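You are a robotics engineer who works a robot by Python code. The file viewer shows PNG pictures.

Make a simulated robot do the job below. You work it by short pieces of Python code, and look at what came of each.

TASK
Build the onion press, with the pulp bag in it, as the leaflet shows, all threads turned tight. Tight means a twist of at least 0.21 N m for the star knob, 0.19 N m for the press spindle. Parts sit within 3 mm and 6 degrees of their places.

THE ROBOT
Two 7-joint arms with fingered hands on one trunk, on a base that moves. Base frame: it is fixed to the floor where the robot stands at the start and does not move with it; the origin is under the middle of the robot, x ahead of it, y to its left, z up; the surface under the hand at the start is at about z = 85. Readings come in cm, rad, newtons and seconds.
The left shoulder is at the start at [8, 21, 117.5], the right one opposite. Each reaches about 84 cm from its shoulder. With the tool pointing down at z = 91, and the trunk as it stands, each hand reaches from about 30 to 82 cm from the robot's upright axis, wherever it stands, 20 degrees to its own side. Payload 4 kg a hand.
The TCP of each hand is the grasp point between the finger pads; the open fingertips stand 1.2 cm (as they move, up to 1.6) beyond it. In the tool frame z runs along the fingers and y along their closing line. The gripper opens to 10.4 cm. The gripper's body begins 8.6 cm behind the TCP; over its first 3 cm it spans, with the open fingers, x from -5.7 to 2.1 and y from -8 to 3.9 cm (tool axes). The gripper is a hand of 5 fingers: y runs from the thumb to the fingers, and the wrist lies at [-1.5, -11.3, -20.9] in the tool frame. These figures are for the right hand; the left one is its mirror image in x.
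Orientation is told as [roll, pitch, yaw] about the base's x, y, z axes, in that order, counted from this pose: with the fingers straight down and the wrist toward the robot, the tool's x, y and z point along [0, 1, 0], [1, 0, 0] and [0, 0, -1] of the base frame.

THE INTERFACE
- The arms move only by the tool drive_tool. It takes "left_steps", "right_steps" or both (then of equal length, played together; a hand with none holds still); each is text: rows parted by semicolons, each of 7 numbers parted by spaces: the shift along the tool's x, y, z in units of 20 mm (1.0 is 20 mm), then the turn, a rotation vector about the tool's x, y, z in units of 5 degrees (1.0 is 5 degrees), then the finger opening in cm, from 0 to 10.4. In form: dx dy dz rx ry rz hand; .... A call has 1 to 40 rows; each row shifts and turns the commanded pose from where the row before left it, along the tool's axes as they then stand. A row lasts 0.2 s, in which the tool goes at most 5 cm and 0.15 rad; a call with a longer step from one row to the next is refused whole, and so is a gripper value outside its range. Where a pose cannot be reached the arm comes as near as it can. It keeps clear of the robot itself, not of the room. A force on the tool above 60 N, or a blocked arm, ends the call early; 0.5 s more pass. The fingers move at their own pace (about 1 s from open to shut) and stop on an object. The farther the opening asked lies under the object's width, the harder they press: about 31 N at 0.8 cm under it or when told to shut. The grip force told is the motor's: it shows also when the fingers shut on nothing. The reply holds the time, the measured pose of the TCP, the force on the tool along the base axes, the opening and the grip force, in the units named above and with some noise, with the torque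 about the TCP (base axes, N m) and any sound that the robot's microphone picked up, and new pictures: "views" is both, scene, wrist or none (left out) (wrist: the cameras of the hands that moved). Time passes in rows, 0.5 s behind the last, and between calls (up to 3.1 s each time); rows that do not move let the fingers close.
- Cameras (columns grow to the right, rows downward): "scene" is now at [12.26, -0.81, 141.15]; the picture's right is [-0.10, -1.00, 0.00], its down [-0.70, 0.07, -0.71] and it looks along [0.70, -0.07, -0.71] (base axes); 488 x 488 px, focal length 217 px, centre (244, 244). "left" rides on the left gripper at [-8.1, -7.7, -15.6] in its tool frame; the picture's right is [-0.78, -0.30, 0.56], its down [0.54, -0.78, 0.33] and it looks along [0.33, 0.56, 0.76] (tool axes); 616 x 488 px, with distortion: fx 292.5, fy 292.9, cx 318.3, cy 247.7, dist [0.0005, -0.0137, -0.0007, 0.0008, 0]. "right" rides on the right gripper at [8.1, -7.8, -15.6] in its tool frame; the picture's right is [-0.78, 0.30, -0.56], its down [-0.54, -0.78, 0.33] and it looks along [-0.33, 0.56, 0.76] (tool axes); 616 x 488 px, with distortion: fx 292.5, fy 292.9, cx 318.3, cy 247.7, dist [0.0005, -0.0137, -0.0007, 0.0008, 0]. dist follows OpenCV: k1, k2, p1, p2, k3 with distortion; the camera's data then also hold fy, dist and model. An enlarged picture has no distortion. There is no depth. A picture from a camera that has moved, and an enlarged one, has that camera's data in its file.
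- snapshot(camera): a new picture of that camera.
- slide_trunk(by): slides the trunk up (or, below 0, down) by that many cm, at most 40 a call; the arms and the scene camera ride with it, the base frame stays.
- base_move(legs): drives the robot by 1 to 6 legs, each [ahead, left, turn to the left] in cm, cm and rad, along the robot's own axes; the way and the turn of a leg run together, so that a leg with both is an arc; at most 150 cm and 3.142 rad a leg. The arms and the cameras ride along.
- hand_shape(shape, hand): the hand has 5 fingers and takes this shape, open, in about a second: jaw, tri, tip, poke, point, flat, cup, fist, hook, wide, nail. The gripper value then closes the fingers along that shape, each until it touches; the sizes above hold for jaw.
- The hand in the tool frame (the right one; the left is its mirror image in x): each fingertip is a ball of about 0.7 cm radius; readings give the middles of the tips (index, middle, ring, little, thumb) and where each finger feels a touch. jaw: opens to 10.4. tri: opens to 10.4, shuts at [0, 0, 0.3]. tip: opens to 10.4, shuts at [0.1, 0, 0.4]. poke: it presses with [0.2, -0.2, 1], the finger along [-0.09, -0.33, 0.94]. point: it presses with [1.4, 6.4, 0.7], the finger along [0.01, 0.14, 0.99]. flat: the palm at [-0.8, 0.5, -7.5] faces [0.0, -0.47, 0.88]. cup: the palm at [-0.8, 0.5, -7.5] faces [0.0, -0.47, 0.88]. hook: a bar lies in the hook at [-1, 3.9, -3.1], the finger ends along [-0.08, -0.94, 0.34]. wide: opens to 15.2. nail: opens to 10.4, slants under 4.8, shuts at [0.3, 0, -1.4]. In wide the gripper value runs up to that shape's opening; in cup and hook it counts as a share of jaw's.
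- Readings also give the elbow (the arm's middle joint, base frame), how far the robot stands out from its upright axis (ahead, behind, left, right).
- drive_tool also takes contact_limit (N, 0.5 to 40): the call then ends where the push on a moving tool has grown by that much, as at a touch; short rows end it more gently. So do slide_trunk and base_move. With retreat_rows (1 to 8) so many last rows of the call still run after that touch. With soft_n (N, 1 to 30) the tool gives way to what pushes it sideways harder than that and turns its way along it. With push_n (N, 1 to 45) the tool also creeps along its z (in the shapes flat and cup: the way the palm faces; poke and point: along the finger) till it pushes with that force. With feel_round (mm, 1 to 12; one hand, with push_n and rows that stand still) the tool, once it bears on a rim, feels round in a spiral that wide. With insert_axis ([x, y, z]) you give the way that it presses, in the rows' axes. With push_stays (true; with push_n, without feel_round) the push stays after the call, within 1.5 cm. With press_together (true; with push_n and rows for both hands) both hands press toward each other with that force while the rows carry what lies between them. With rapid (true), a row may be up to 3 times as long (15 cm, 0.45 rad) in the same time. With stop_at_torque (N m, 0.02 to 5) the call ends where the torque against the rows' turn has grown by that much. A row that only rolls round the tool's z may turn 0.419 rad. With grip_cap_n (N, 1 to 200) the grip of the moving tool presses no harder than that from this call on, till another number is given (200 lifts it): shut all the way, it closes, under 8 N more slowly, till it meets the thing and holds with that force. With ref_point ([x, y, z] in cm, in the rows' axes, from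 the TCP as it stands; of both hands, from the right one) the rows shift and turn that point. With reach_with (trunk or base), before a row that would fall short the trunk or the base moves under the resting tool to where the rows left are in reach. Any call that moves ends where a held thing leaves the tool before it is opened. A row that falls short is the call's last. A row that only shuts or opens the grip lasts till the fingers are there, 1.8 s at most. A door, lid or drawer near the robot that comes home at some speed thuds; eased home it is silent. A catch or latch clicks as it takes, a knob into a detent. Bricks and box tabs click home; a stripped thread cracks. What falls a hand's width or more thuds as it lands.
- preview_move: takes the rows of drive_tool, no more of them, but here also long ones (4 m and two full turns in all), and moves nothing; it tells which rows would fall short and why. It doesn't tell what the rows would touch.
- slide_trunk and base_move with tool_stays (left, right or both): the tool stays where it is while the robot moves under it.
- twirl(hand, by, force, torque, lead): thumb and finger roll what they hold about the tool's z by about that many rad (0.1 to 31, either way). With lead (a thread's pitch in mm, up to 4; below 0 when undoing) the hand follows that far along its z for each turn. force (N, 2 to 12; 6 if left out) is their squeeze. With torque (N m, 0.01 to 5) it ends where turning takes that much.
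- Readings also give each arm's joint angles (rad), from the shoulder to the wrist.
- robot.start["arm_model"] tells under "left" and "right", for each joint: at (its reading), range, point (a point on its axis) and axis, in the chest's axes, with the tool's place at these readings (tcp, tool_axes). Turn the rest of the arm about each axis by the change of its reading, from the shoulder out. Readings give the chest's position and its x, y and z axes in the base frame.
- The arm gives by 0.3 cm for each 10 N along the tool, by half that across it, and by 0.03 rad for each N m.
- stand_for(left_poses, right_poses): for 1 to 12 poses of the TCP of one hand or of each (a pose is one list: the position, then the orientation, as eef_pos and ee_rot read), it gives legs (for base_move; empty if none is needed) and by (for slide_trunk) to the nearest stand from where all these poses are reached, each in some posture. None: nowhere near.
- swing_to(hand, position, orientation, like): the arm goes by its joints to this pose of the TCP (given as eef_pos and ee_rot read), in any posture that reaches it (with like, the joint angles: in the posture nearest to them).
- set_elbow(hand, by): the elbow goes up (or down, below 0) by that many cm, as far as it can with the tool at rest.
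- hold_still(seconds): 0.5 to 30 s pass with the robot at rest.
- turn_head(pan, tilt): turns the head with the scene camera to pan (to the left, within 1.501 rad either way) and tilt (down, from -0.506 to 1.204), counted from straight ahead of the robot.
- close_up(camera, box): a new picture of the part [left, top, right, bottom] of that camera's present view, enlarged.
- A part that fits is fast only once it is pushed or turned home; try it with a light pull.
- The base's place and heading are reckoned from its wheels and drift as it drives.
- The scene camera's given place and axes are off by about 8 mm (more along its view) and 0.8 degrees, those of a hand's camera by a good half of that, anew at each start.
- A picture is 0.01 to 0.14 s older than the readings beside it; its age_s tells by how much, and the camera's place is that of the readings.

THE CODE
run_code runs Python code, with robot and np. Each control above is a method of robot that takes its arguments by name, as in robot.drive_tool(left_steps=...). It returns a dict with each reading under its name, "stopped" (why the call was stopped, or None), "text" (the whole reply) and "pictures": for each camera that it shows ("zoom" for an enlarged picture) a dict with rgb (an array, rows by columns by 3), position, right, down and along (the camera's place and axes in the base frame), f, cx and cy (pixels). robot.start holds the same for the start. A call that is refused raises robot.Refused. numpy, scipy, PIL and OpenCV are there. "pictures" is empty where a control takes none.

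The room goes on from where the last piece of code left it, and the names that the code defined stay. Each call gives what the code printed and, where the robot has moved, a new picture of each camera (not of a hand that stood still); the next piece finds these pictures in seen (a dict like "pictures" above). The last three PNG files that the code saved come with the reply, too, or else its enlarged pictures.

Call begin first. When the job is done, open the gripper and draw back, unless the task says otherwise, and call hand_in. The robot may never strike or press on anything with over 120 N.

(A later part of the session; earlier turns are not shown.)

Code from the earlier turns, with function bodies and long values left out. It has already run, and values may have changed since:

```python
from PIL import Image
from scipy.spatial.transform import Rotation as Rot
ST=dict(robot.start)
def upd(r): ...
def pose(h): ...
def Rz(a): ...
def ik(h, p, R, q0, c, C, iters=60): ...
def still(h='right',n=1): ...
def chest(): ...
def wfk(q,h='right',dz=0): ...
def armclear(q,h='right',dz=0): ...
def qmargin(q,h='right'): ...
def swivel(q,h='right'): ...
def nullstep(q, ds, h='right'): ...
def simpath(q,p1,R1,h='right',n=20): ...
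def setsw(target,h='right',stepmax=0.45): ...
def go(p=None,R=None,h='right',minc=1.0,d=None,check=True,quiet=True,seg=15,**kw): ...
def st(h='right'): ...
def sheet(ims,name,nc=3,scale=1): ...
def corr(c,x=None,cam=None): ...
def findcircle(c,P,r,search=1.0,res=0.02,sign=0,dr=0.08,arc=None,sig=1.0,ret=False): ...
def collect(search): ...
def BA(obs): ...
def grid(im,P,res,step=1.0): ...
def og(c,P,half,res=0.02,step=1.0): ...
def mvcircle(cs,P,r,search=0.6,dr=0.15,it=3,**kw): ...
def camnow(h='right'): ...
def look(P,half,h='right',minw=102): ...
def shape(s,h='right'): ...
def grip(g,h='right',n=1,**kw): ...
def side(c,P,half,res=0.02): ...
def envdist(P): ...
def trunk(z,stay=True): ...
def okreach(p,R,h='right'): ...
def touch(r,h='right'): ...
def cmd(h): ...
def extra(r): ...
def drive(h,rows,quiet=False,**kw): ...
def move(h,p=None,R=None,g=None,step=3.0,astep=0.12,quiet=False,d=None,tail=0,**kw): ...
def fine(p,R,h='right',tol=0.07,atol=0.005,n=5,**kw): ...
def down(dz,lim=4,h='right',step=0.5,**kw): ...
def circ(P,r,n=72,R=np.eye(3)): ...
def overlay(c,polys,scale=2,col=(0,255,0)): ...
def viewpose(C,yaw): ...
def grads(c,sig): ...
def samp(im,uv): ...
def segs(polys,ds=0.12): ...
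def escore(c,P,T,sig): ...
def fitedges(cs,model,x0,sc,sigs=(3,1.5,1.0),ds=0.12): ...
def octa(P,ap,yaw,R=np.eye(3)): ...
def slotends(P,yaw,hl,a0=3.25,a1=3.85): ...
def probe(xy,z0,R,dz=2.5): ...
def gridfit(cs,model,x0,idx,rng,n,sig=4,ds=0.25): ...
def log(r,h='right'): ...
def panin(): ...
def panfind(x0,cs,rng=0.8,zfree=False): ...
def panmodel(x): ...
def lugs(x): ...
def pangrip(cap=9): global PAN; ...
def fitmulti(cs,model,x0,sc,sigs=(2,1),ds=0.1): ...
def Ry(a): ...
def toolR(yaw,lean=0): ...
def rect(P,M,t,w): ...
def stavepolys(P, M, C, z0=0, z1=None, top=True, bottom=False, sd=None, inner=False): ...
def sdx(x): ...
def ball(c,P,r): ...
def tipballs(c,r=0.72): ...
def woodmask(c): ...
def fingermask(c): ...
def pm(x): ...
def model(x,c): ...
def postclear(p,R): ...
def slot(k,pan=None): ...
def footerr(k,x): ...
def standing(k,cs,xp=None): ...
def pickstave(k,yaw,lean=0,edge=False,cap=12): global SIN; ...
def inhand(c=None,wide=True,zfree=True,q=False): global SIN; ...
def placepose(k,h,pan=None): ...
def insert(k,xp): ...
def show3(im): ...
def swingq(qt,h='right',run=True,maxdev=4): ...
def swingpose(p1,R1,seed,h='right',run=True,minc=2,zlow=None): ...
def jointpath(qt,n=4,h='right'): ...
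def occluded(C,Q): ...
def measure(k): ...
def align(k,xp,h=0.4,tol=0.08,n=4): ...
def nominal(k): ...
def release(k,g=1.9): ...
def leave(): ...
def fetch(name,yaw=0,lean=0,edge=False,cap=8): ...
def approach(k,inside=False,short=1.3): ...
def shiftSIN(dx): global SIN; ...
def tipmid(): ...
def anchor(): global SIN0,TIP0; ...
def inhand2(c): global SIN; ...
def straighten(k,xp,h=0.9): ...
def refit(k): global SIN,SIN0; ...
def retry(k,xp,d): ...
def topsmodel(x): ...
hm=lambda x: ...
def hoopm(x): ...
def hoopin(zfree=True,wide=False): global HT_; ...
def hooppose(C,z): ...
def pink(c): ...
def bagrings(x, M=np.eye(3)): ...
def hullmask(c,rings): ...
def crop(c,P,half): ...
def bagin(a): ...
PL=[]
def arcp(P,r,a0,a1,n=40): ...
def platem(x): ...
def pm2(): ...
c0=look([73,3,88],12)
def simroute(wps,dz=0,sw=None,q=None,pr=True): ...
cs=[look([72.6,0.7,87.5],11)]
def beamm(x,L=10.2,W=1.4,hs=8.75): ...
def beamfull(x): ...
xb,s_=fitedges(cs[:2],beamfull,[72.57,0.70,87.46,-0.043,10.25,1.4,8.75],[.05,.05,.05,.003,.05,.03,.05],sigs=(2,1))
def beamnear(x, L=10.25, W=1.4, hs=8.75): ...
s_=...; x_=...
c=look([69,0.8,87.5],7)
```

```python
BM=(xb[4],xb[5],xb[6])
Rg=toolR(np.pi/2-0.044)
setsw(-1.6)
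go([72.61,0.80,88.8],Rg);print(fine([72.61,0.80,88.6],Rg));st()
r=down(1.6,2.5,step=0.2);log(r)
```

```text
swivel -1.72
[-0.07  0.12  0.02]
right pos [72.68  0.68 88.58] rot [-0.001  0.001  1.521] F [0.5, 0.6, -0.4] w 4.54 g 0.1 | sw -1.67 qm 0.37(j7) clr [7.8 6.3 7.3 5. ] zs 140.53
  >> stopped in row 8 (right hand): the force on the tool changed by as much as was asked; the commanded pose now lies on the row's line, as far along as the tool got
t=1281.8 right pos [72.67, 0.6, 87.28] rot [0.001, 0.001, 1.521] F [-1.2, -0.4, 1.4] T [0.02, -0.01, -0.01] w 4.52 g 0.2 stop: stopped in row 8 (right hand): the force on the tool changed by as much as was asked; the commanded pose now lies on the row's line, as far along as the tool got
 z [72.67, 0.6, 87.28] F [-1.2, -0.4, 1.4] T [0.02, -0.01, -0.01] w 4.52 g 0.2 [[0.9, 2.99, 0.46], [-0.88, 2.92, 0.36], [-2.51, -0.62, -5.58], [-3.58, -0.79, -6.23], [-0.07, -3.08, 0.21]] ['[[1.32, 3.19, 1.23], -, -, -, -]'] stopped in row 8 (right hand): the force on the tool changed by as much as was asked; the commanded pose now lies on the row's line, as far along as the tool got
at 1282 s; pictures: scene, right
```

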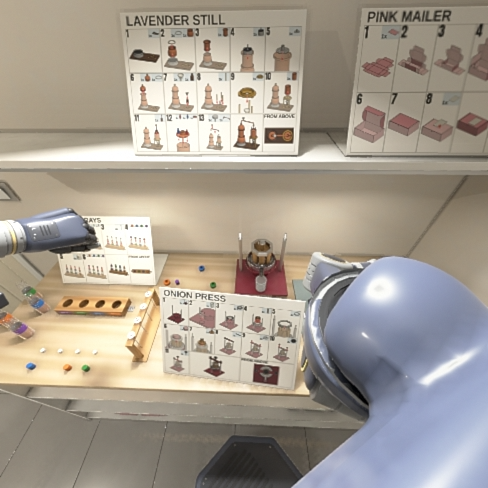

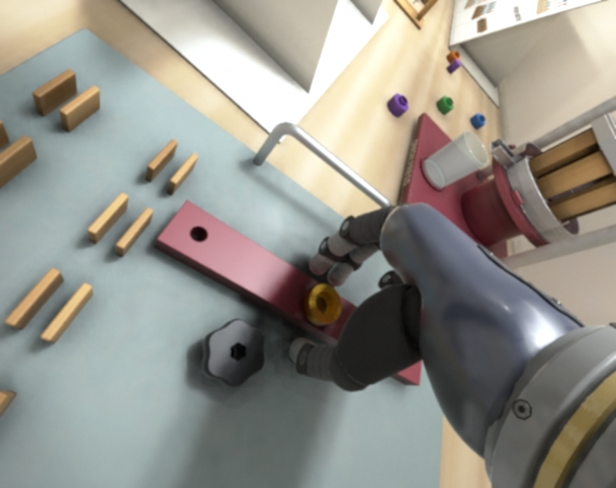

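```python
r=move('right',[72.62,0.74,87.4],Rg,quiet=True,tail=1);log(r)
r=grip(3.6,n=1,quiet=True)
r=grip(0,n=3,grip_cap_n=9,quiet=True); log(r)
r=move('right',d=[0,0,1.2],step=0.3,quiet=True,tail=1); log(r)
r=upd(robot.hold_still(seconds=1.5));log(r)
def beamin(x0=None,free=(.05,.05,.05,.003,.01,.005)):
    p,R=pose('right')
    if x0 is None:
        o=p+R@BIN[0];M=R@BIN[1];e=Rot.from_matrix(M).as_euler('ZYX');x0=[*o,e[0],e[2],e[1]]
    c=look(np.array(x0[:3])+Rz(x0[3])@[-4,0,0],7)
    x_,s_=fitedges([c],lambda x:beamnear(x,*BM),x0,free,sigs=(3,1.5,1))
    M=Rz(x_[3])@Rot.from_rotvec([x_[4],x_[5],0]).as_matrix()
    return c,x_,s_,(R.T@(x_[:3]-p),R.T@M)
p,R=pose('right')
c,x_,s_,BIN=beamin([72.61,0.73,p[2]+0.08,-0.044,0,0]);print(x_,s_,BIN[0])
Image.fromarray(overlay(c,beamnear(x_,*BM),2)).save('a.png')
```

```text
z [72.6, 0.86, 87.5] F [-0.1, -0.4, 0.1] T [-0.01, -0.04, 0.0] w 4.52 g 0.1 [[0.9, 2.99, 0.46], [-0.88, 2.92, 0.36], [-2.51, -0.62, -5.58], [-3.58, -0.79, -6.23], [-0.07, -3.08, 0.21]] [] 
 z [72.6, 0.9, 87.51] F [-0.3, 0.9, 0.7] T [0.02, -0.01, 0.01] w 2.62 g 8.7 [[0.98, 1.8, 0.39], [-0.84, 1.86, 0.22], [-2.49, -0.69, -6.01], [-3.57, -0.67, -6.59], [0.07, -2.18, 0.24]] ['[[0.85, 1.34, 0.41], [-0.74, 1.36, 0.3], -, -, [-0.04, -1.7, 0.28]]'] 
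 z [72.65, 0.87, 88.76] F [-0.6, -0.1, -4.9] T [0.02, -0.03, 0.05] w 2.54 g 8.4 [[0.98, 1.8, 0.39], [-0.88, 1.76, 0.28], [-2.48, -0.48, -6.46], [-3.72, -0.54, -7.0], [0.0, -2.27, 0.28]] ['[[0.9, 1.3, 0.31], [-0.91, 1.29, 0.31], -, -, [0.0, -1.69, 0.32]]'] 
 z [72.64, 0.85, 88.74] F [0.2, -0.3, -5.2] T [0.01, -0.03, 0.01] w 2.57 g 9.1 [[0.98, 1.8, 0.39], [-0.9, 1.78, 0.43], [-2.48, -0.48, -6.46], [-3.72, -0.54, -7.0], [0.0, -2.27, 0.28]] ['[[0.91, 1.34, 0.39], [-0.85, 1.37, 0.31], -, -, [-0.02, -1.76, 0.31]]'] 
[72.629  0.613 88.755 -0.054 -0.035 -0.011] 0.46639003862574335 [ 0.002 -0.237 -0.015]
at 1288 s; pictures: scene, right, a.png
```

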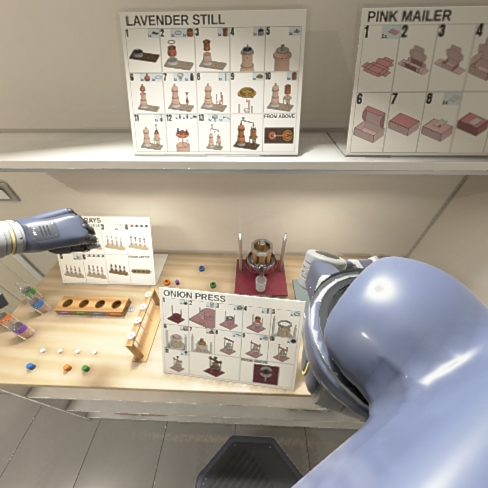

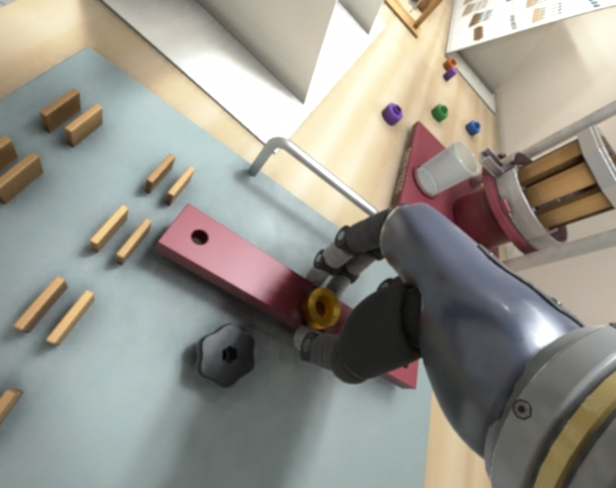

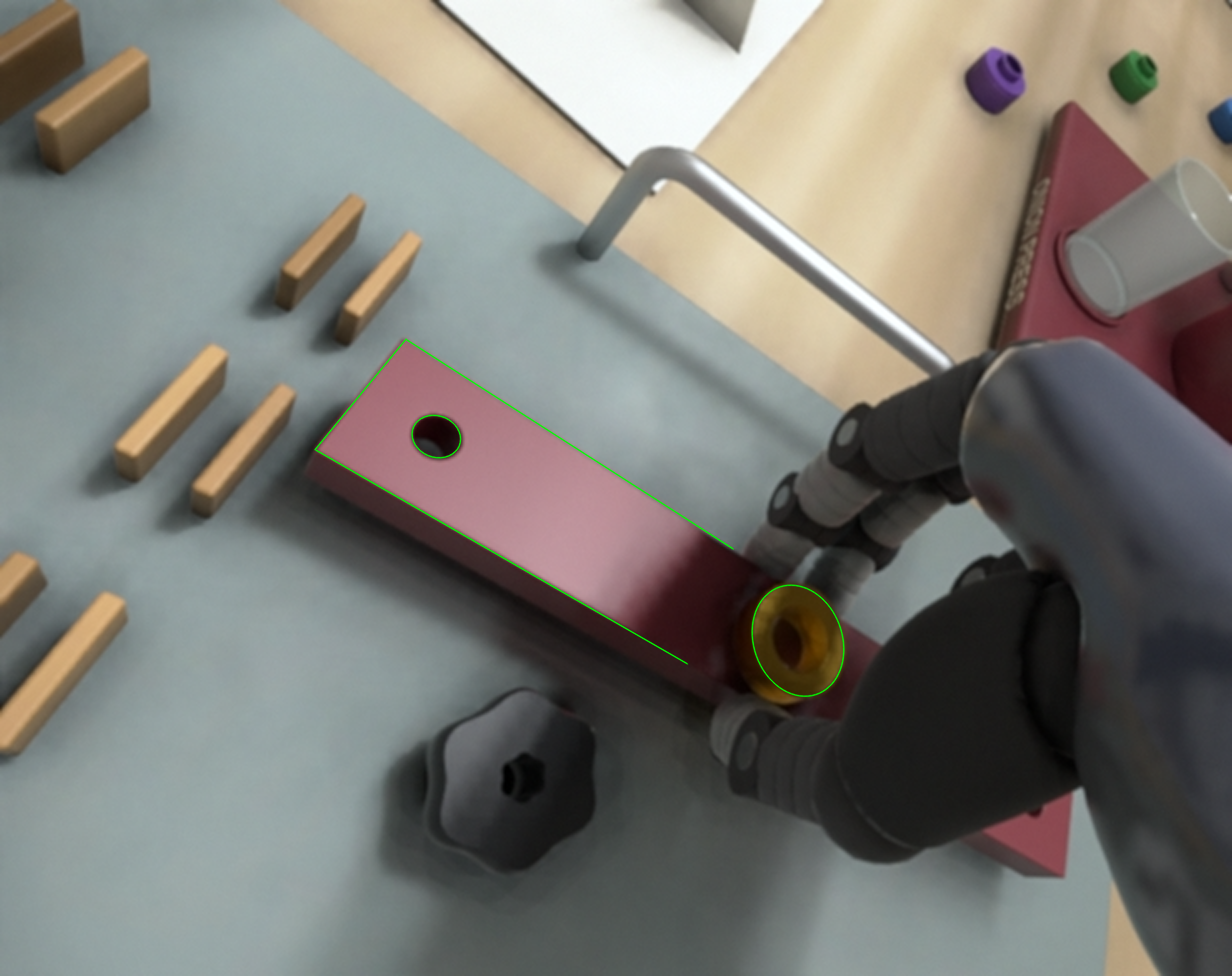

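```python
def beamnear(x,L=10.25,W=1.4,hs=8.75):
    M=Rz(x[3])@Rot.from_rotvec([x[4],x[5],0]).as_matrix();o=np.array(x[:3])
    return [o+np.array([[-2.0,W,0],[-L,W,0],[-L,-W,0],[-2.0,-W,0]])@M.T,circ(o-M@[hs,0,0],0.46,36,M),circ(o+M@[0,0,0.74],1.25,72,M),o+np.array([[7.6,-W,0],[L,-W,0],[L,0.0,0]])@M.T]
c,x_,s_,BIN=beamin();print(x_,s_,BIN[0])
r=upd(robot.hold_still(seconds=10));log(r)
c,x_,s_,BIN=beamin();print(x_,s_,BIN[0])
r=upd(robot.hold_still(seconds=10));log(r)
c,x_,s_,BIN=beamin();print(x_,s_,BIN[0])
Image.fromarray(overlay(c,beamnear(x_,*BM),2)).save('a.png')
```

```text
[72.634  0.648 88.678 -0.038 -0.045  0.023] 0.4533006084488808 [-0.002 -0.202  0.062]
 z [72.67, 0.81, 89.26] F [-1.0, 0.7, 7.3] T [0.06, 0.04, 0.0] w 1.67 g 9.1 [[0.81, 0.89, 0.33], [-0.89, 1.25, 0.33], [-2.49, -0.44, -6.47], [-3.72, -0.54, -7.0], [0.04, -1.3, 0.12]] ['[[0.72, 0.93, 0.84], [-0.49, 1.0, 0.95], -, -, [0.04, -1.43, 0.97]]'] 
[72.678  0.889 87.462  0.055 -0.984  0.343] 0.19051375348761745 [-0.009  0.076  1.798]
 z [72.68, 0.81, 89.26] F [0.1, -0.5, 7.2] T [0.08, 0.04, 0.01] w 1.67 g 9.3 [[0.81, 0.89, 0.33], [-0.89, 1.25, 0.33], [-2.49, -0.44, -6.47], [-3.72, -0.54, -7.0], [0.04, -1.31, 0.09]] ['[[0.68, 0.86, 0.92], [-0.46, 0.93, 0.97], -, -, [0.04, -1.37, 1.03]]'] 
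[72.021  0.486 88.269  0.013 -1.061  0.192] 0.23900740742839177 [ 0.646 -0.352  0.99 ]
at 1308 s; pictures: scene, right, a.png
```

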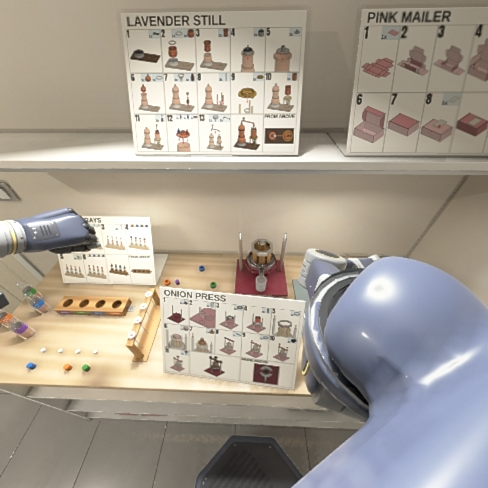

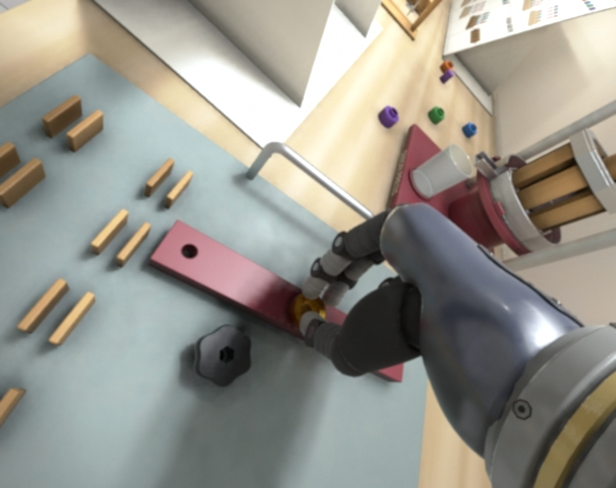

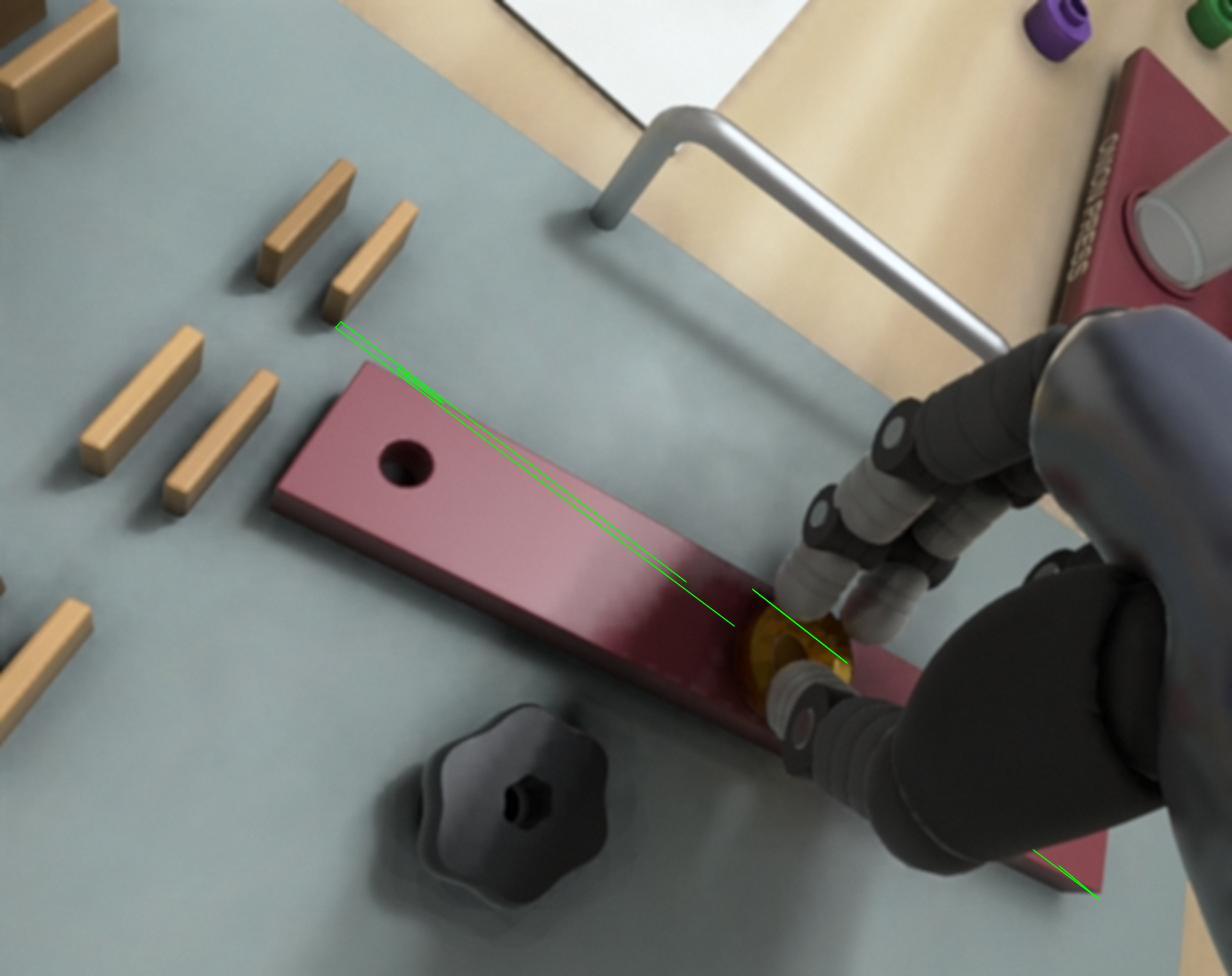

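```python
r=move('right',d=[0,0,1.2],step=0.4,quiet=True);log(r)
r=grip(4.6,n=1,quiet=True)
go([72.6,0.8,90.6],Rg);still()
def beamlying(x0):
    c=look(np.array(x0[:3])+Rz(x0[3])@[-4,0,0],7)
    x_,s_=fitedges([c],lambda x:beamnear(x,*BM)[:3],x0,[.1,.1,0,.01,0,0],sigs=(5,3,1.5,1));return c,x_,s_
c,x_,s_=beamlying([72.61,0.73,87.48,-0.044,0,0]);print(x_,s_)
Image.fromarray(overlay(c,beamnear(x_,*BM),1.5)).save('a.png')
```

```text
>> stopped in row 3 (right hand): the held thing left the tool; the commanded pose is now the measured one
 z [72.66, 0.78, 89.87] F [0.3, 0.4, 0.0] T [-0.02, 0.0, 0.04] w 0.92 g 9.5 [[0.74, 0.5, 0.26], [-0.91, 0.6, 0.17], [-2.6, -0.46, -6.51], [-3.72, -0.54, -7.0], [0.12, -0.53, -0.01]] [] stopped in row 3 (right hand): the held thing left the tool; the commanded pose is now the measured one
[72.702  0.817 87.48  -0.002  0.     0.   ] 0.4692434488241178
at 1311 s; pictures: scene, right, a.png
```

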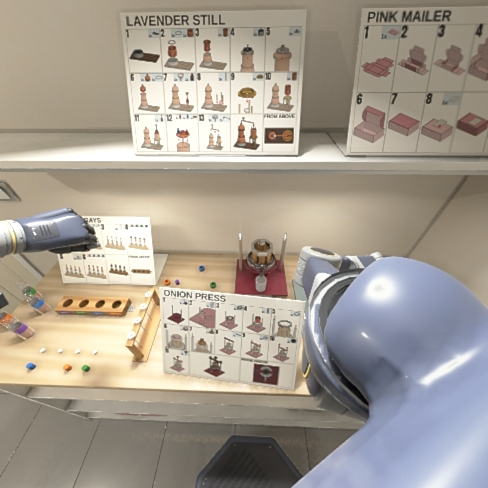

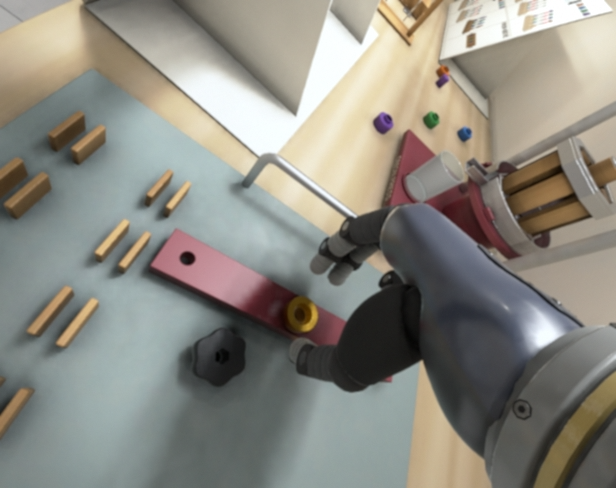

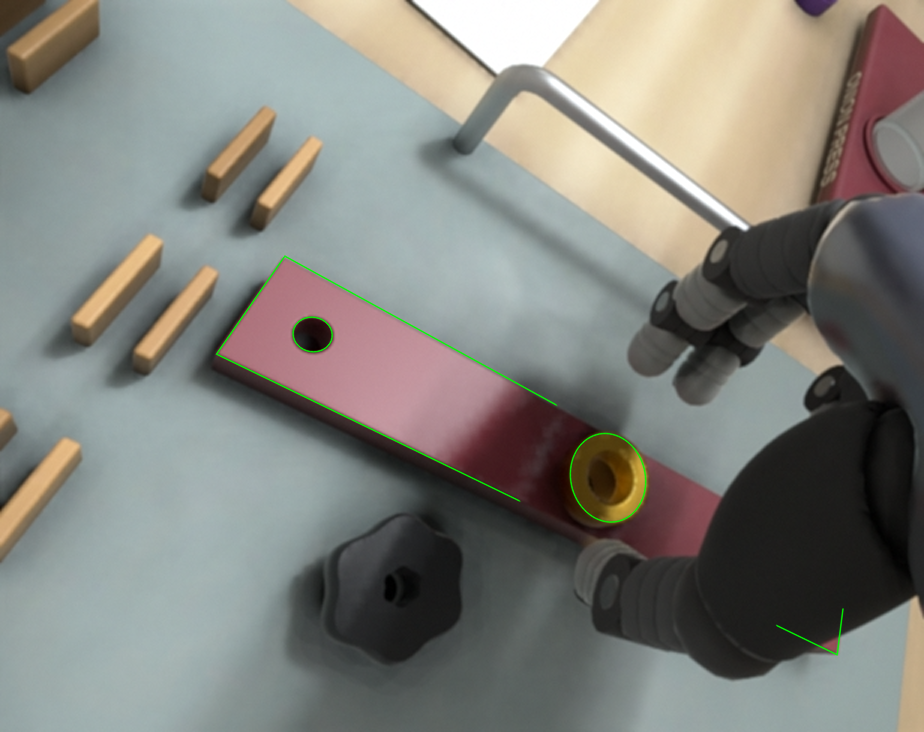

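```python
Rg=toolR(np.pi/2-0.002)
go([72.70,1.0,88.4],Rg);print(fine([72.70,1.0,88.2],Rg))
r=grip(4.0,quiet=True)
r=down(1.2,2.5,step=0.2);log(r)
r=drive('right',[[0,0,0,0,0,0,4.0]]*3,quiet=True,push_n=4);log(r)
r=drive('right',[[0,0,0,0,0,0,0]]*6,quiet=True,push_n=4,grip_cap_n=20);log(r)
r=move('right',d=[0,0,0.9],step=0.3,quiet=True,tail=1); log(r)
def nutin(z=None):
    p,R=pose('right');c=look(p+R@np.array([0,-0.2,-0.9]),3)
    o=findcircle(c,p+R@np.array([0,-0.2,-0.9]),1.25,0.6,dr=0.0);return R.T@(o[0]-p),c
t0=ST['time_s']
p,R=pose('right')
for i in range(4):
    c,x_,s_,BIN=beamin([72.7,0.8,p[2]+0.25,-0.002,0,0] if i==0 else None);print(ST['time_s'],x_,round(s_,2),BIN[0])
    r=upd(robot.hold_still(seconds=2));log(r)
    if r['right_contact_force'][2]>-3: break
Image.fromarray(overlay(c,beamnear(x_,*BM),1.5)).save('a.png')
```

```text
[ 0.1  -0.01 -0.01]
  >> stopped in row 6 (right hand): the force on the tool changed by as much as was asked; the commanded pose now lies on the row's line, as far along as the tool got
t=1318.1 right pos [72.59, 0.9, 87.38] rot [0.0, -0.002, 1.568] F [-0.9, 0.8, 0.7] T [0.04, 0.02, 0.02] w 4.03 g 0.0 stop: stopped in row 6 (right hand): the force on the tool changed by as much as was asked; the commanded pose now lies on the row's line, as far along as the tool got
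 z [72.59, 0.9, 87.38] F [-0.9, 0.8, 0.7] T [0.04, 0.02, 0.02] w 4.03 g 0.0 [[0.74, 2.63, 0.39], [-0.91, 2.68, 0.45], [-2.54, -0.65, -5.47], [-3.65, -0.76, -6.21], [0.04, -2.77, 0.29]] ['[[1.18, 2.8, 1.21], -, -, -, -]'] stopped in row 6 (right hand): the force on the tool changed by as much as was asked; the commanded pose now lies on the row's line, as far along as the tool got
 z [72.62, 1.04, 87.27] F [0.0, -0.2, 5.9] T [-0.03, 0.03, 0.02] w 4.04 g 0.0 [[0.83, 2.71, 0.4], [-0.91, 2.68, 0.45], [-2.54, -0.65, -5.47], [-3.65, -0.76, -6.21], [0.04, -2.77, 0.29]] ['[[1.3, 2.87, 1.2], [-1.25, 2.61, 1.15], -, -, [0.26, -3.26, 1.18]]'] 
 z [72.84, 0.96, 87.37] F [1.0, -1.9, 2.8] T [-0.12, 0.02, -0.02] w 2.26 g 20.3 [[0.84, 1.71, 0.47], [-0.79, 1.8, 0.45], [-2.56, -0.67, -6.03], [-3.59, -0.77, -6.75], [0.04, -2.21, 0.34]] ['[[0.89, 1.27, 0.48], [-0.86, 1.32, 0.42], -, -, [0.07, -1.77, 0.45]]'] 
 z [72.73, 1.01, 88.17] F [-0.4, -0.7, -4.9] T [0.04, -0.02, 0.01] w 2.14 g 20.2 [[0.81, 1.79, 0.4], [-0.79, 1.8, 0.45], [-2.58, -0.45, -6.5], [-3.73, -0.55, -6.98], [0.04, -2.21, 0.34]] ['[[0.85, 1.3, 0.43], [-0.75, 1.39, 0.37], -, -, [-0.03, -1.65, 0.26]]'] 
1321.8 [72.551  0.887 88.292  0.007 -0.034 -0.003] 0.46 [ 0.179 -0.124 -0.122]
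 z [72.73, 1.0, 88.14] F [-0.3, 0.7, -5.4] T [0.02, 0.03, -0.03] w 2.14 g 20.0 [[0.81, 1.79, 0.4], [-0.79, 1.8, 0.45], [-2.58, -0.45, -6.5], [-3.73, -0.55, -6.98], [0.04, -2.21, 0.34]] ['[[0.75, 1.32, 0.39], [-0.77, 1.25, 0.38], -, -, [0.05, -1.71, 0.28]]'] 
1323.8 [72.542  0.871 88.253  0.006 -0.034 -0.004] 0.46 [ 0.187 -0.131 -0.113]
 z [72.73, 1.0, 88.13] F [-0.4, -0.7, -4.8] T [-0.01, 0.01, 0.0] w 2.14 g 19.7 [[0.81, 1.79, 0.4], [-0.79, 1.8, 0.45], [-2.58, -0.45, -6.5], [-3.73, -0.55, -6.98], [0.04, -2.21, 0.34]] ['[[0.78, 1.25, 0.42], [-0.8, 1.38, 0.43], -, -, [0.0, -1.69, 0.28]]'] 
1325.8 [72.547  0.873 88.257  0.006 -0.033 -0.005] 0.46 [ 0.182 -0.128 -0.127]
 z [72.73, 1.01, 88.13] F [-0.2, -0.6, -5.9] T [0.02, -0.02, 0.0] w 2.14 g 20.0 [[0.81, 1.79, 0.4], [-0.79, 1.8, 0.45], [-2.58, -0.45, -6.5], [-3.73, -0.55, -6.98], [0.04, -2.21, 0.34]] ['[[0.8, 1.25, 0.42], [-0.84, 1.27, 0.41], -, -, [-0.01, -1.72, 0.34]]'] 
1327.8 [72.542  0.871 88.253  0.006 -0.034 -0.004] 0.46 [ 0.188 -0.14  -0.123]
 z [72.73, 1.0, 88.13] F [0.8, 0.1, -5.8] T [0.02, 0.01, 0.0] w 2.14 g 20.6 [[0.81, 1.79, 0.4], [-0.79, 1.8, 0.45], [-2.5, -0.33, -6.5], [-3.73, -0.55, -6.98], [0.12, -2.18, 0.28]] ['[[0.91, 1.4, 0.32], [-0.86, 1.31, 0.39], -, -, [0.06, -1.62, 0.29]]']
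at 1330 s; pictures: scene, right, a.png
```

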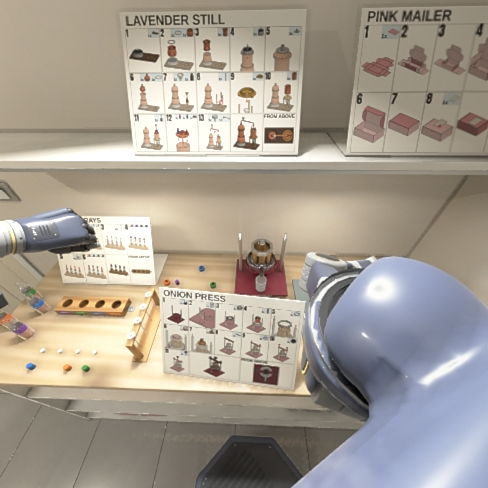

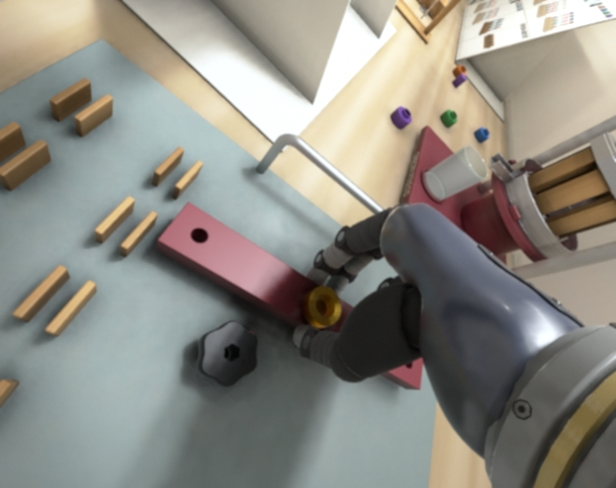

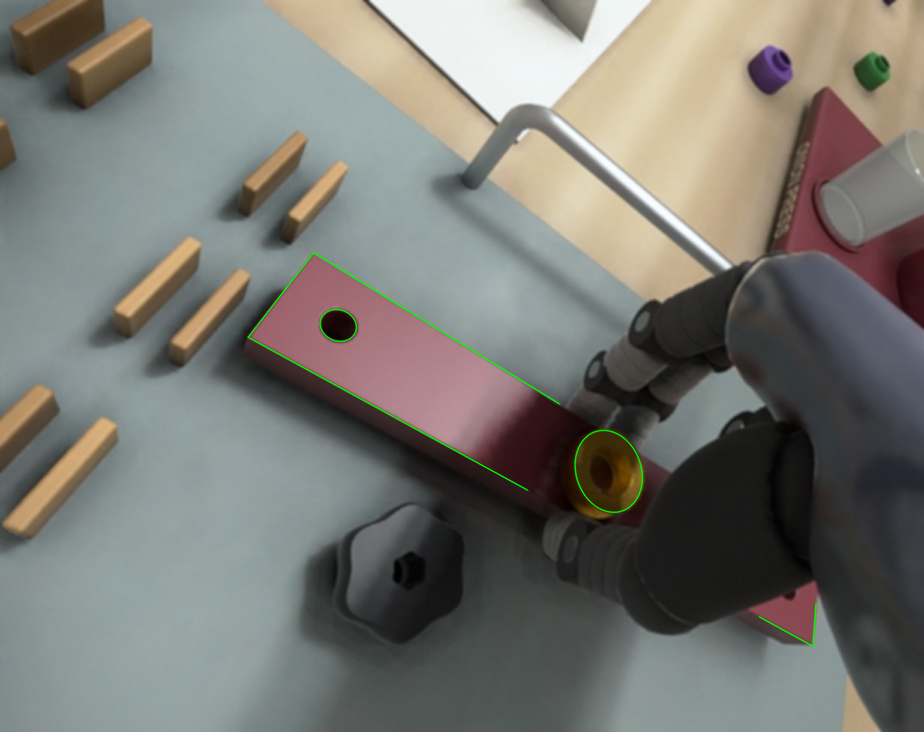

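```python
for i in range(4):
    r=upd(robot.hold_still(seconds=8))
    if r['right_contact_force'][2]>-3: log(r);break
    r=move('right',d=[0,0,1.0],step=1.0,quiet=True);r=move('right',d=[0,0,-1.0],step=1.0,quiet=True,tail=1);log(r)
    c,x_,s_,BIN=beamin();print(ST['time_s'],x_,round(s_,2),BIN[0])
    if r['right_contact_force'][2]>-3: break
```

```text
z [72.69, 0.97, 88.4] F [-0.4, -0.6, -5.6] T [0.01, -0.01, 0.03] w 2.01 g 20.2 [[0.92, 1.67, 0.4], [-0.7, 1.85, 0.41], [-2.5, -0.33, -6.5], [-3.73, -0.55, -6.98], [0.02, -2.22, 0.31]] ['[[0.84, 1.28, 0.36], [-0.76, 1.35, 0.41], -, -, [-0.03, -1.64, 0.35]]'] 
1339.0 [72.664  0.669 88.336  0.035 -0.04   0.035] 0.46 [ 0.025 -0.301  0.064]
 z [72.55, 1.15, 88.11] F [0.6, 0.1, -6.0] T [0.04, 0.05, -0.01] w 2.08 g 20.5 [[0.92, 1.67, 0.4], [-0.85, 1.78, 0.4], [-2.5, -0.33, -6.5], [-3.73, -0.55, -6.98], [0.12, -2.25, 0.31]] ['[[0.93, 1.32, 0.36], [-0.96, 1.36, 0.42], -, -, [0.06, -1.64, 0.34]]'] 
1349.0 [72.574  0.834 88.15  -0.007 -0.029  0.011] 0.46 [-0.025 -0.316 -0.039]
 z [72.61, 0.95, 88.15] F [-0.2, -1.2, -4.8] T [0.0, -0.02, 0.03] w 2.07 g 19.9 [[0.92, 1.67, 0.4], [-0.85, 1.78, 0.4], [-2.5, -0.33, -6.5], [-3.73, -0.55, -6.98], [0.0, -2.19, 0.27]] ['[[0.83, 1.31, 0.35], [-0.91, 1.31, 0.46], -, -, [0.0, -1.72, 0.28]]'] 
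1358.2 [72.552  0.846 88.101 -0.009 -0.026  0.02 ] 0.46 [ 0.058 -0.104  0.049]
 z [72.72, 1.05, 88.1] F [-0.6, -0.5, -5.1] T [0.0, 0.03, -0.01] w 2.16 g 19.9 [[0.82, 1.66, 0.33], [-0.81, 1.79, 0.43], [-2.5, -0.33, -6.5], [-3.73, -0.55, -6.98], [-0.06, -2.2, 0.23]] ['[[0.67, 1.29, 0.32], [-0.78, 1.29, 0.44], -, -, [-0.09, -1.72, 0.26]]'] 
1367.4 [72.63   0.859 88.109  0.015 -0.038  0.011] 0.46 [ 0.089 -0.192 -0.009]
at 1367 s; pictures: scene, 1596_zoom.png, 1600_zoom.png, 1604_zoom.png
```

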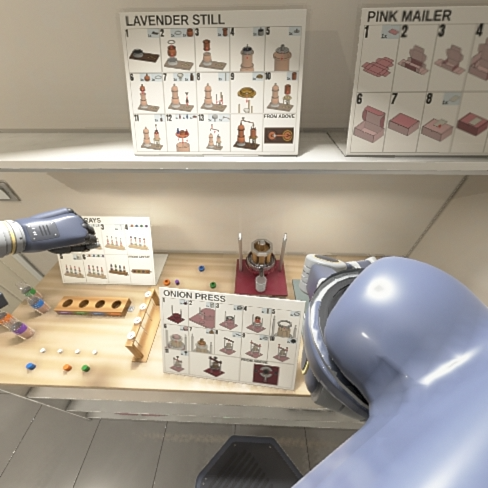

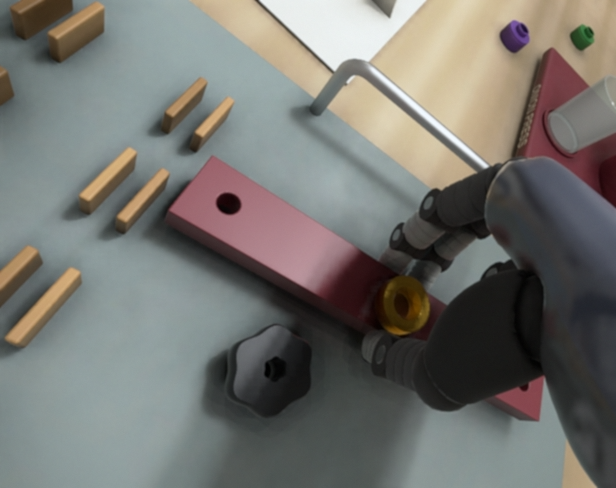

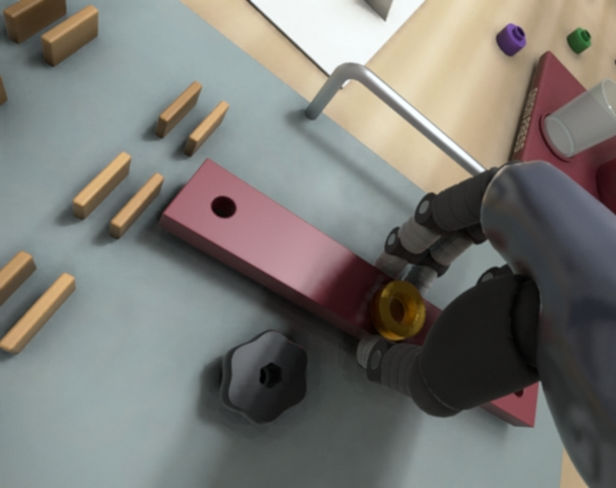

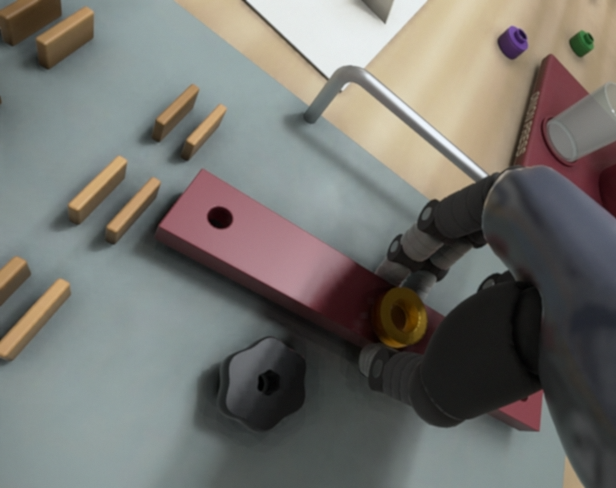

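```python
cr={k:v for k,v in PL[2].items() if not k.startswith('_g')};cr.update(rgb=np.array(Image.open('r.png').convert('RGB')),f=292.5,fy=292.9,cx=318.3,cy=247.7,dist=[0.0005,-0.0137,-0.0007,0.0008,0])
print(c0['tp'],cs[1]['tp'])
sheet([og(c,[77,-17,86.7],7,0.025) for c in (cr,c0,cs[1])],'a.png',3)
```

```text
[ 78.03  14.08 105.11] [73.17  1.   94.85]
at 1367 s; pictures: a.png
```

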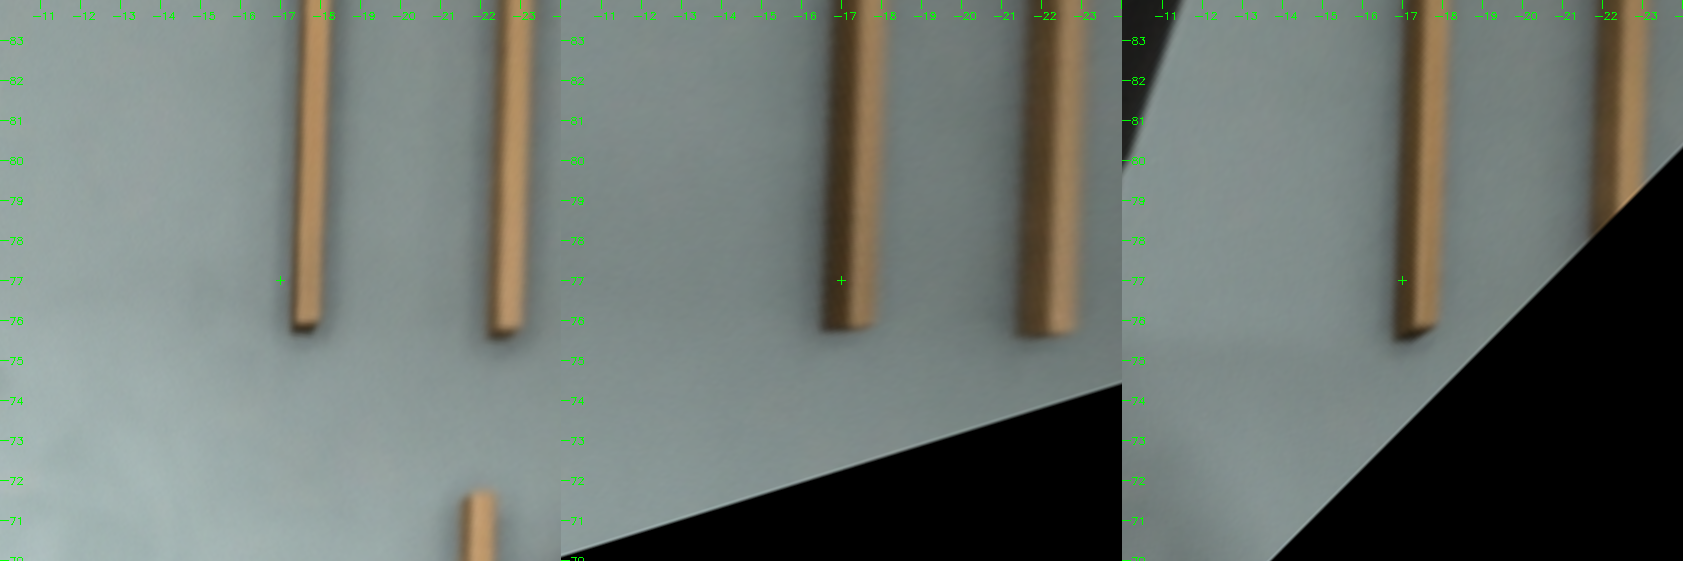

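```python
for dz in (-4,-7,-10):
    print(dz)
    o,q=simroute([([72.6,0.8,90.3],toolR(1.57)),([72.6,-5,90.3],toolR(1.2)),([73,-8,90.3],toolR(0.4))],0,None,pr=(dz==-4))
    simroute([([75,-13,90.3],toolR(-0.04)),([78.2,-20.25,90.0],toolR(-0.04)),([78.2,-20.25,87.3],toolR(-0.04))],dz,None,q)
```

```text
-4
  e 0.0 [ 1.03  0.99  1.57  0.63 -0.88 -1.67 -2.65] clr [7.1 5.6 6.6 4.8] qm 0.33 6 sw -1.77
  e 0.01 [ 1.21  1.01  1.62  0.57 -0.84 -1.57 -2.46] clr [7.7 6.2 7.3 6.8] qm 0.34 6 sw -1.7
  e 0.0 [ 1.06  1.04  1.88  0.97 -0.62 -1.32 -2.12] clr [9.2 7.7 9.  6.8] qm 0.45 6 sw -1.58
  e 0.01 [ 1.03  1.15  1.92  1.08 -0.61 -1.13 -1.81] clr [7.4 5.9 7.1 6.8] qm 0.62 6 sw -1.5
  e 0.02 [ 1.35  1.14  1.79  0.58 -0.76 -0.99 -1.61] clr [8.7 7.2 8.6 6.5] qm 0.52 1 sw -1.49
  e 0.0 [ 1.42  1.09  1.78  0.44 -0.77 -0.92 -1.59] clr [11.1  9.6 11.6  3.8] qm 0.41 4 sw -1.48
-7
  e 0.01 [ 1.    1.2   1.9   1.16 -0.63 -1.19 -1.79] clr [5.8 4.3 5.7 6.8] qm 0.55 6 sw -1.51
  e 0.02 [ 1.29  1.2   1.78  0.69 -0.76 -1.07 -1.61] clr [7.2 5.7 7.2 6.5] qm 0.58 1 sw -1.5
  e 0.0 [ 1.34  1.15  1.79  0.59 -0.76 -1.   -1.61] clr [8.9 7.4 9.4 3.8] qm 0.53 1 sw -1.5
-10
  e 0.01 [ 0.97  1.26  1.86  1.23 -0.67 -1.25 -1.77] clr [4.4 2.9 4.4 6.8] qm 0.5 6 sw -1.52
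  e 0.02 [ 1.25  1.25  1.77  0.79 -0.77 -1.13 -1.6 ] clr [5.7 4.2 5.8 6.5] qm 0.62 1 sw -1.52
  e 0.0 [ 1.29  1.2   1.78  0.7  -0.76 -1.07 -1.61] clr [7.  5.5 7.5 3.8] qm 0.58 1 sw -1.51
at 1367 s; pictures: none, as the robot has not moved
```

```python
def chk(tag=''):
    r=still();F=r['right_contact_force'][2];print(tag,ST['time_s'],r['right_eef_pos'],'Fz',F,'w',r['right_width'],touch(r)[0][-70:] if touch(r) else '')
    if F>-3: raise RuntimeError('beam lost')
kw=dict(step=0.8,astep=0.04)
go([72.6,0.8,90.3],toolR(1.57),**kw)
go([72.6,-5,90.3],toolR(1.3),**kw)
go([73,-8,90.3],toolR(0.4),**kw);chk()
c,x_,s_,BIN=beamin();print(x_,round(s_,2),BIN[0])
trunk(135)
go([75,-13,90.3],toolR(-0.04),**kw)
go([78.2,-20.25,89.5],toolR(-0.04),**kw);chk()
c,x_,s_,BIN=beamin();print(x_,round(s_,2),BIN[0]);st()
c2=look([78.5,-18,87],8)
rails=[np.array([[75.9,y+dy,86.75],[85.5,y+dy-0.4,86.75]]) for y in (-17.6,-22.6) for dy in (-0.3,0.3)]
Image.fromarray(overlay(c2,beamnear(x_,*BM)+rails,1.5)).save('a.png')
```

```text
1377.0 [72.87, -7.99, 90.35] Fz -4.9 w 2.13 uch: [[0.88, 1.3, 0.4], [-0.86, 1.3, 0.32], -, -, [0.05, -1.63, 0.29]]
[72.758 -7.967 89.965 -1.154 -0.046  0.059] 0.41 [ 0.064 -0.092  0.386]
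 1384.9 [78.37, -20.27, 89.49] Fz -5.4 w 2.09 h: [[0.74, 1.3, 0.31], [-0.93, 1.3, 0.44], -, -, [-0.01, -1.73, 0.28]]
[ 78.112 -20.277  89.079  -1.59   -0.044   0.058] 0.38 [-0.018 -0.258  0.411]
right pos [ 78.37 -20.27  89.49] rot [ 0.001  0.    -0.039] F [0.1, -0.7, -5.4] w 2.09 g 19.6 | sw -1.50 qm 0.54(j1) clr [10.2  8.7 10.7  6.1] zs 135.08
at 1385 s; pictures: scene, right, left, a.png
```

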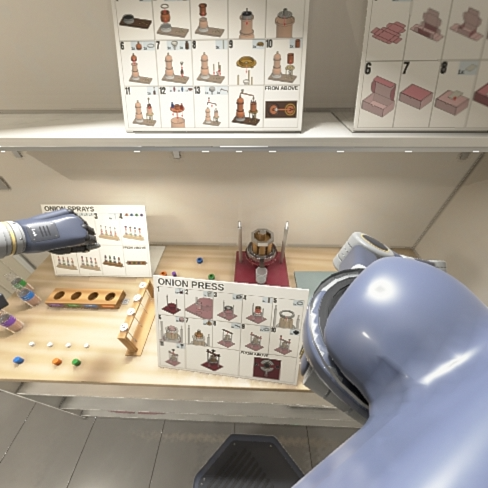

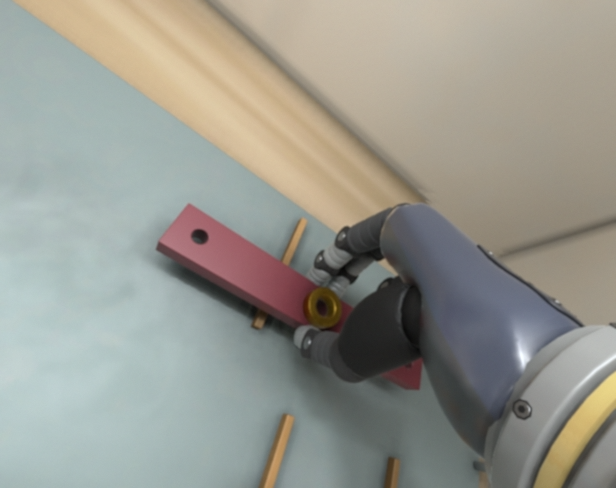

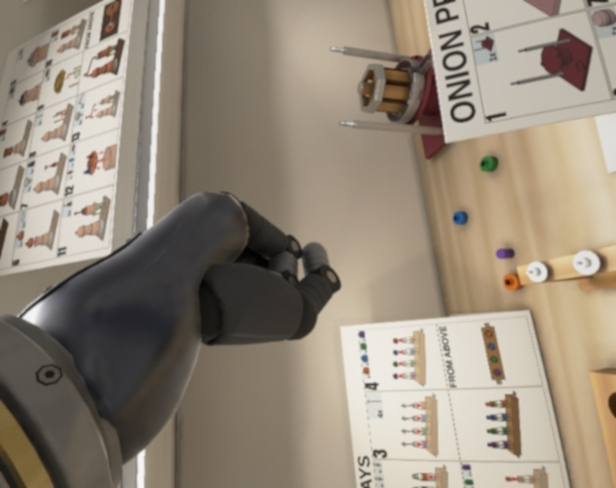

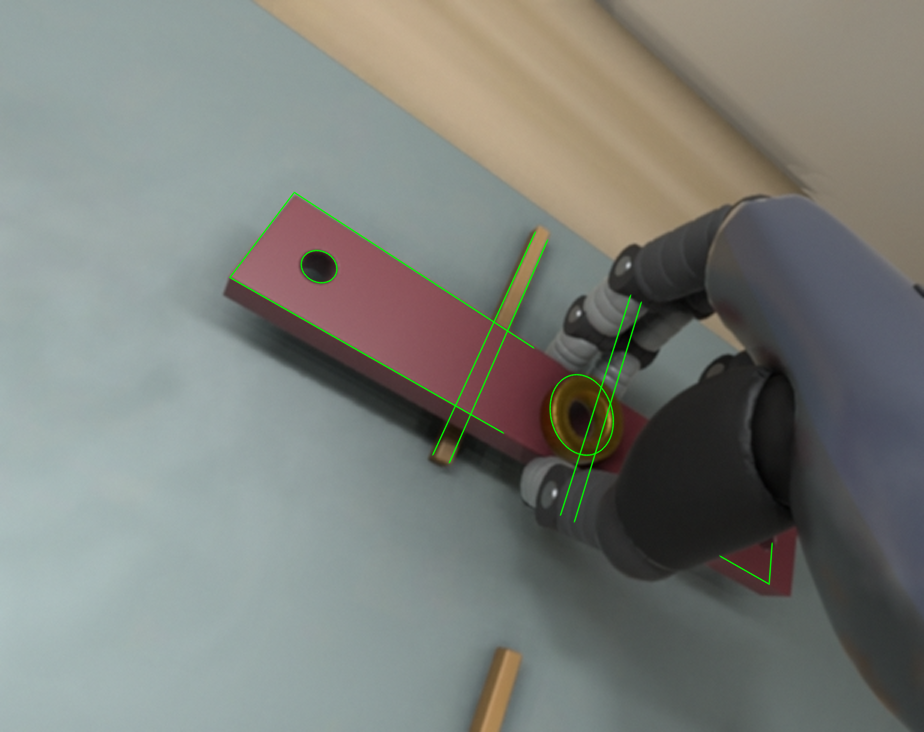

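```python
Rg=toolR(-0.04)
fine([78.3,-20.22,88.9],Rg,n=2)
r=down(1.4,4,step=0.2);log(r)
r=drive('right',[[0,0,0,0,0,0,0]]*3,quiet=True,push_n=6) if r['right_contact_force'][2]<-1.5 else r;log(r)
r=grip(4.0,n=2,quiet=True);log(r)
p,R=pose('right')
c=look([78.2,-16.5,88],7)
x_,s_=fitedges([c],lambda x:beamnear(x,*BM)[:3],[78.15,-20.25,88.1,-1.59,0,0],[.1,.1,0.05,.01,0,0],sigs=(3,1.5,1));print(x_,s_)
Image.fromarray(overlay(c,beamnear(x_,*BM)+rails,1.5)).save('a.png')
```

```text
>> stopped in row 6 (right hand): the force on the tool changed by as much as was asked; the commanded pose now lies on the row's line, as far along as the tool got
t=1388.1 right pos [78.25, -20.11, 88.32] rot [0.001, 0.0, -0.039] F [-0.4, 0.8, -4.1] T [0.04, -0.06, -0.02] w 2.09 g 20.2 stop: stopped in row 6 (right hand): the force on the tool changed by as much as was asked; the commanded pose now lies on the row's line, as far along as the tool got
 z [78.25, -20.11, 88.32] F [-0.4, 0.8, -4.1] T [0.04, -0.06, -0.02] w 2.09 g 20.2 [[0.82, 1.66, 0.33], [-0.97, 1.67, 0.4], [-2.5, -0.33, -6.5], [-3.73, -0.55, -6.98], [-0.08, -2.27, 0.27]] ['[[0.81, 1.32, 0.43], [-0.92, 1.27, 0.39], -, -, [-0.06, -1.73, 0.3]]'] stopped in row 6 (right hand): the force on the tool changed by as much as was asked; the commanded pose now lies on the row's line, as far along as the tool got
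 z [78.26, -20.1, 88.28] F [0.4, -0.5, 1.1] T [0.02, 0.01, -0.04] w 2.09 g 19.6 [[0.82, 1.66, 0.33], [-0.97, 1.67, 0.4], [-2.5, -0.33, -6.5], [-3.73, -0.55, -6.98], [-0.08, -2.27, 0.27]] ['[[0.81, 1.36, 0.41], [-0.99, 1.32, 0.49], -, -, [-0.09, -1.68, 0.33]]'] 
 z [78.21, -20.1, 88.32] F [-0.2, -1.1, -0.4] T [0.0, 0.04, 0.0] w 3.91 g 0.0 [[0.79, 2.7, 0.31], [-0.88, 2.69, 0.41], [-2.49, -0.73, -5.58], [-3.65, -0.7, -6.28], [-0.01, -2.84, 0.28]] [] 
[ 78.056 -20.19   88.187  -1.602   0.      0.   ] 0.4052867472069516
at 1391 s; pictures: scene, right, a.png
```

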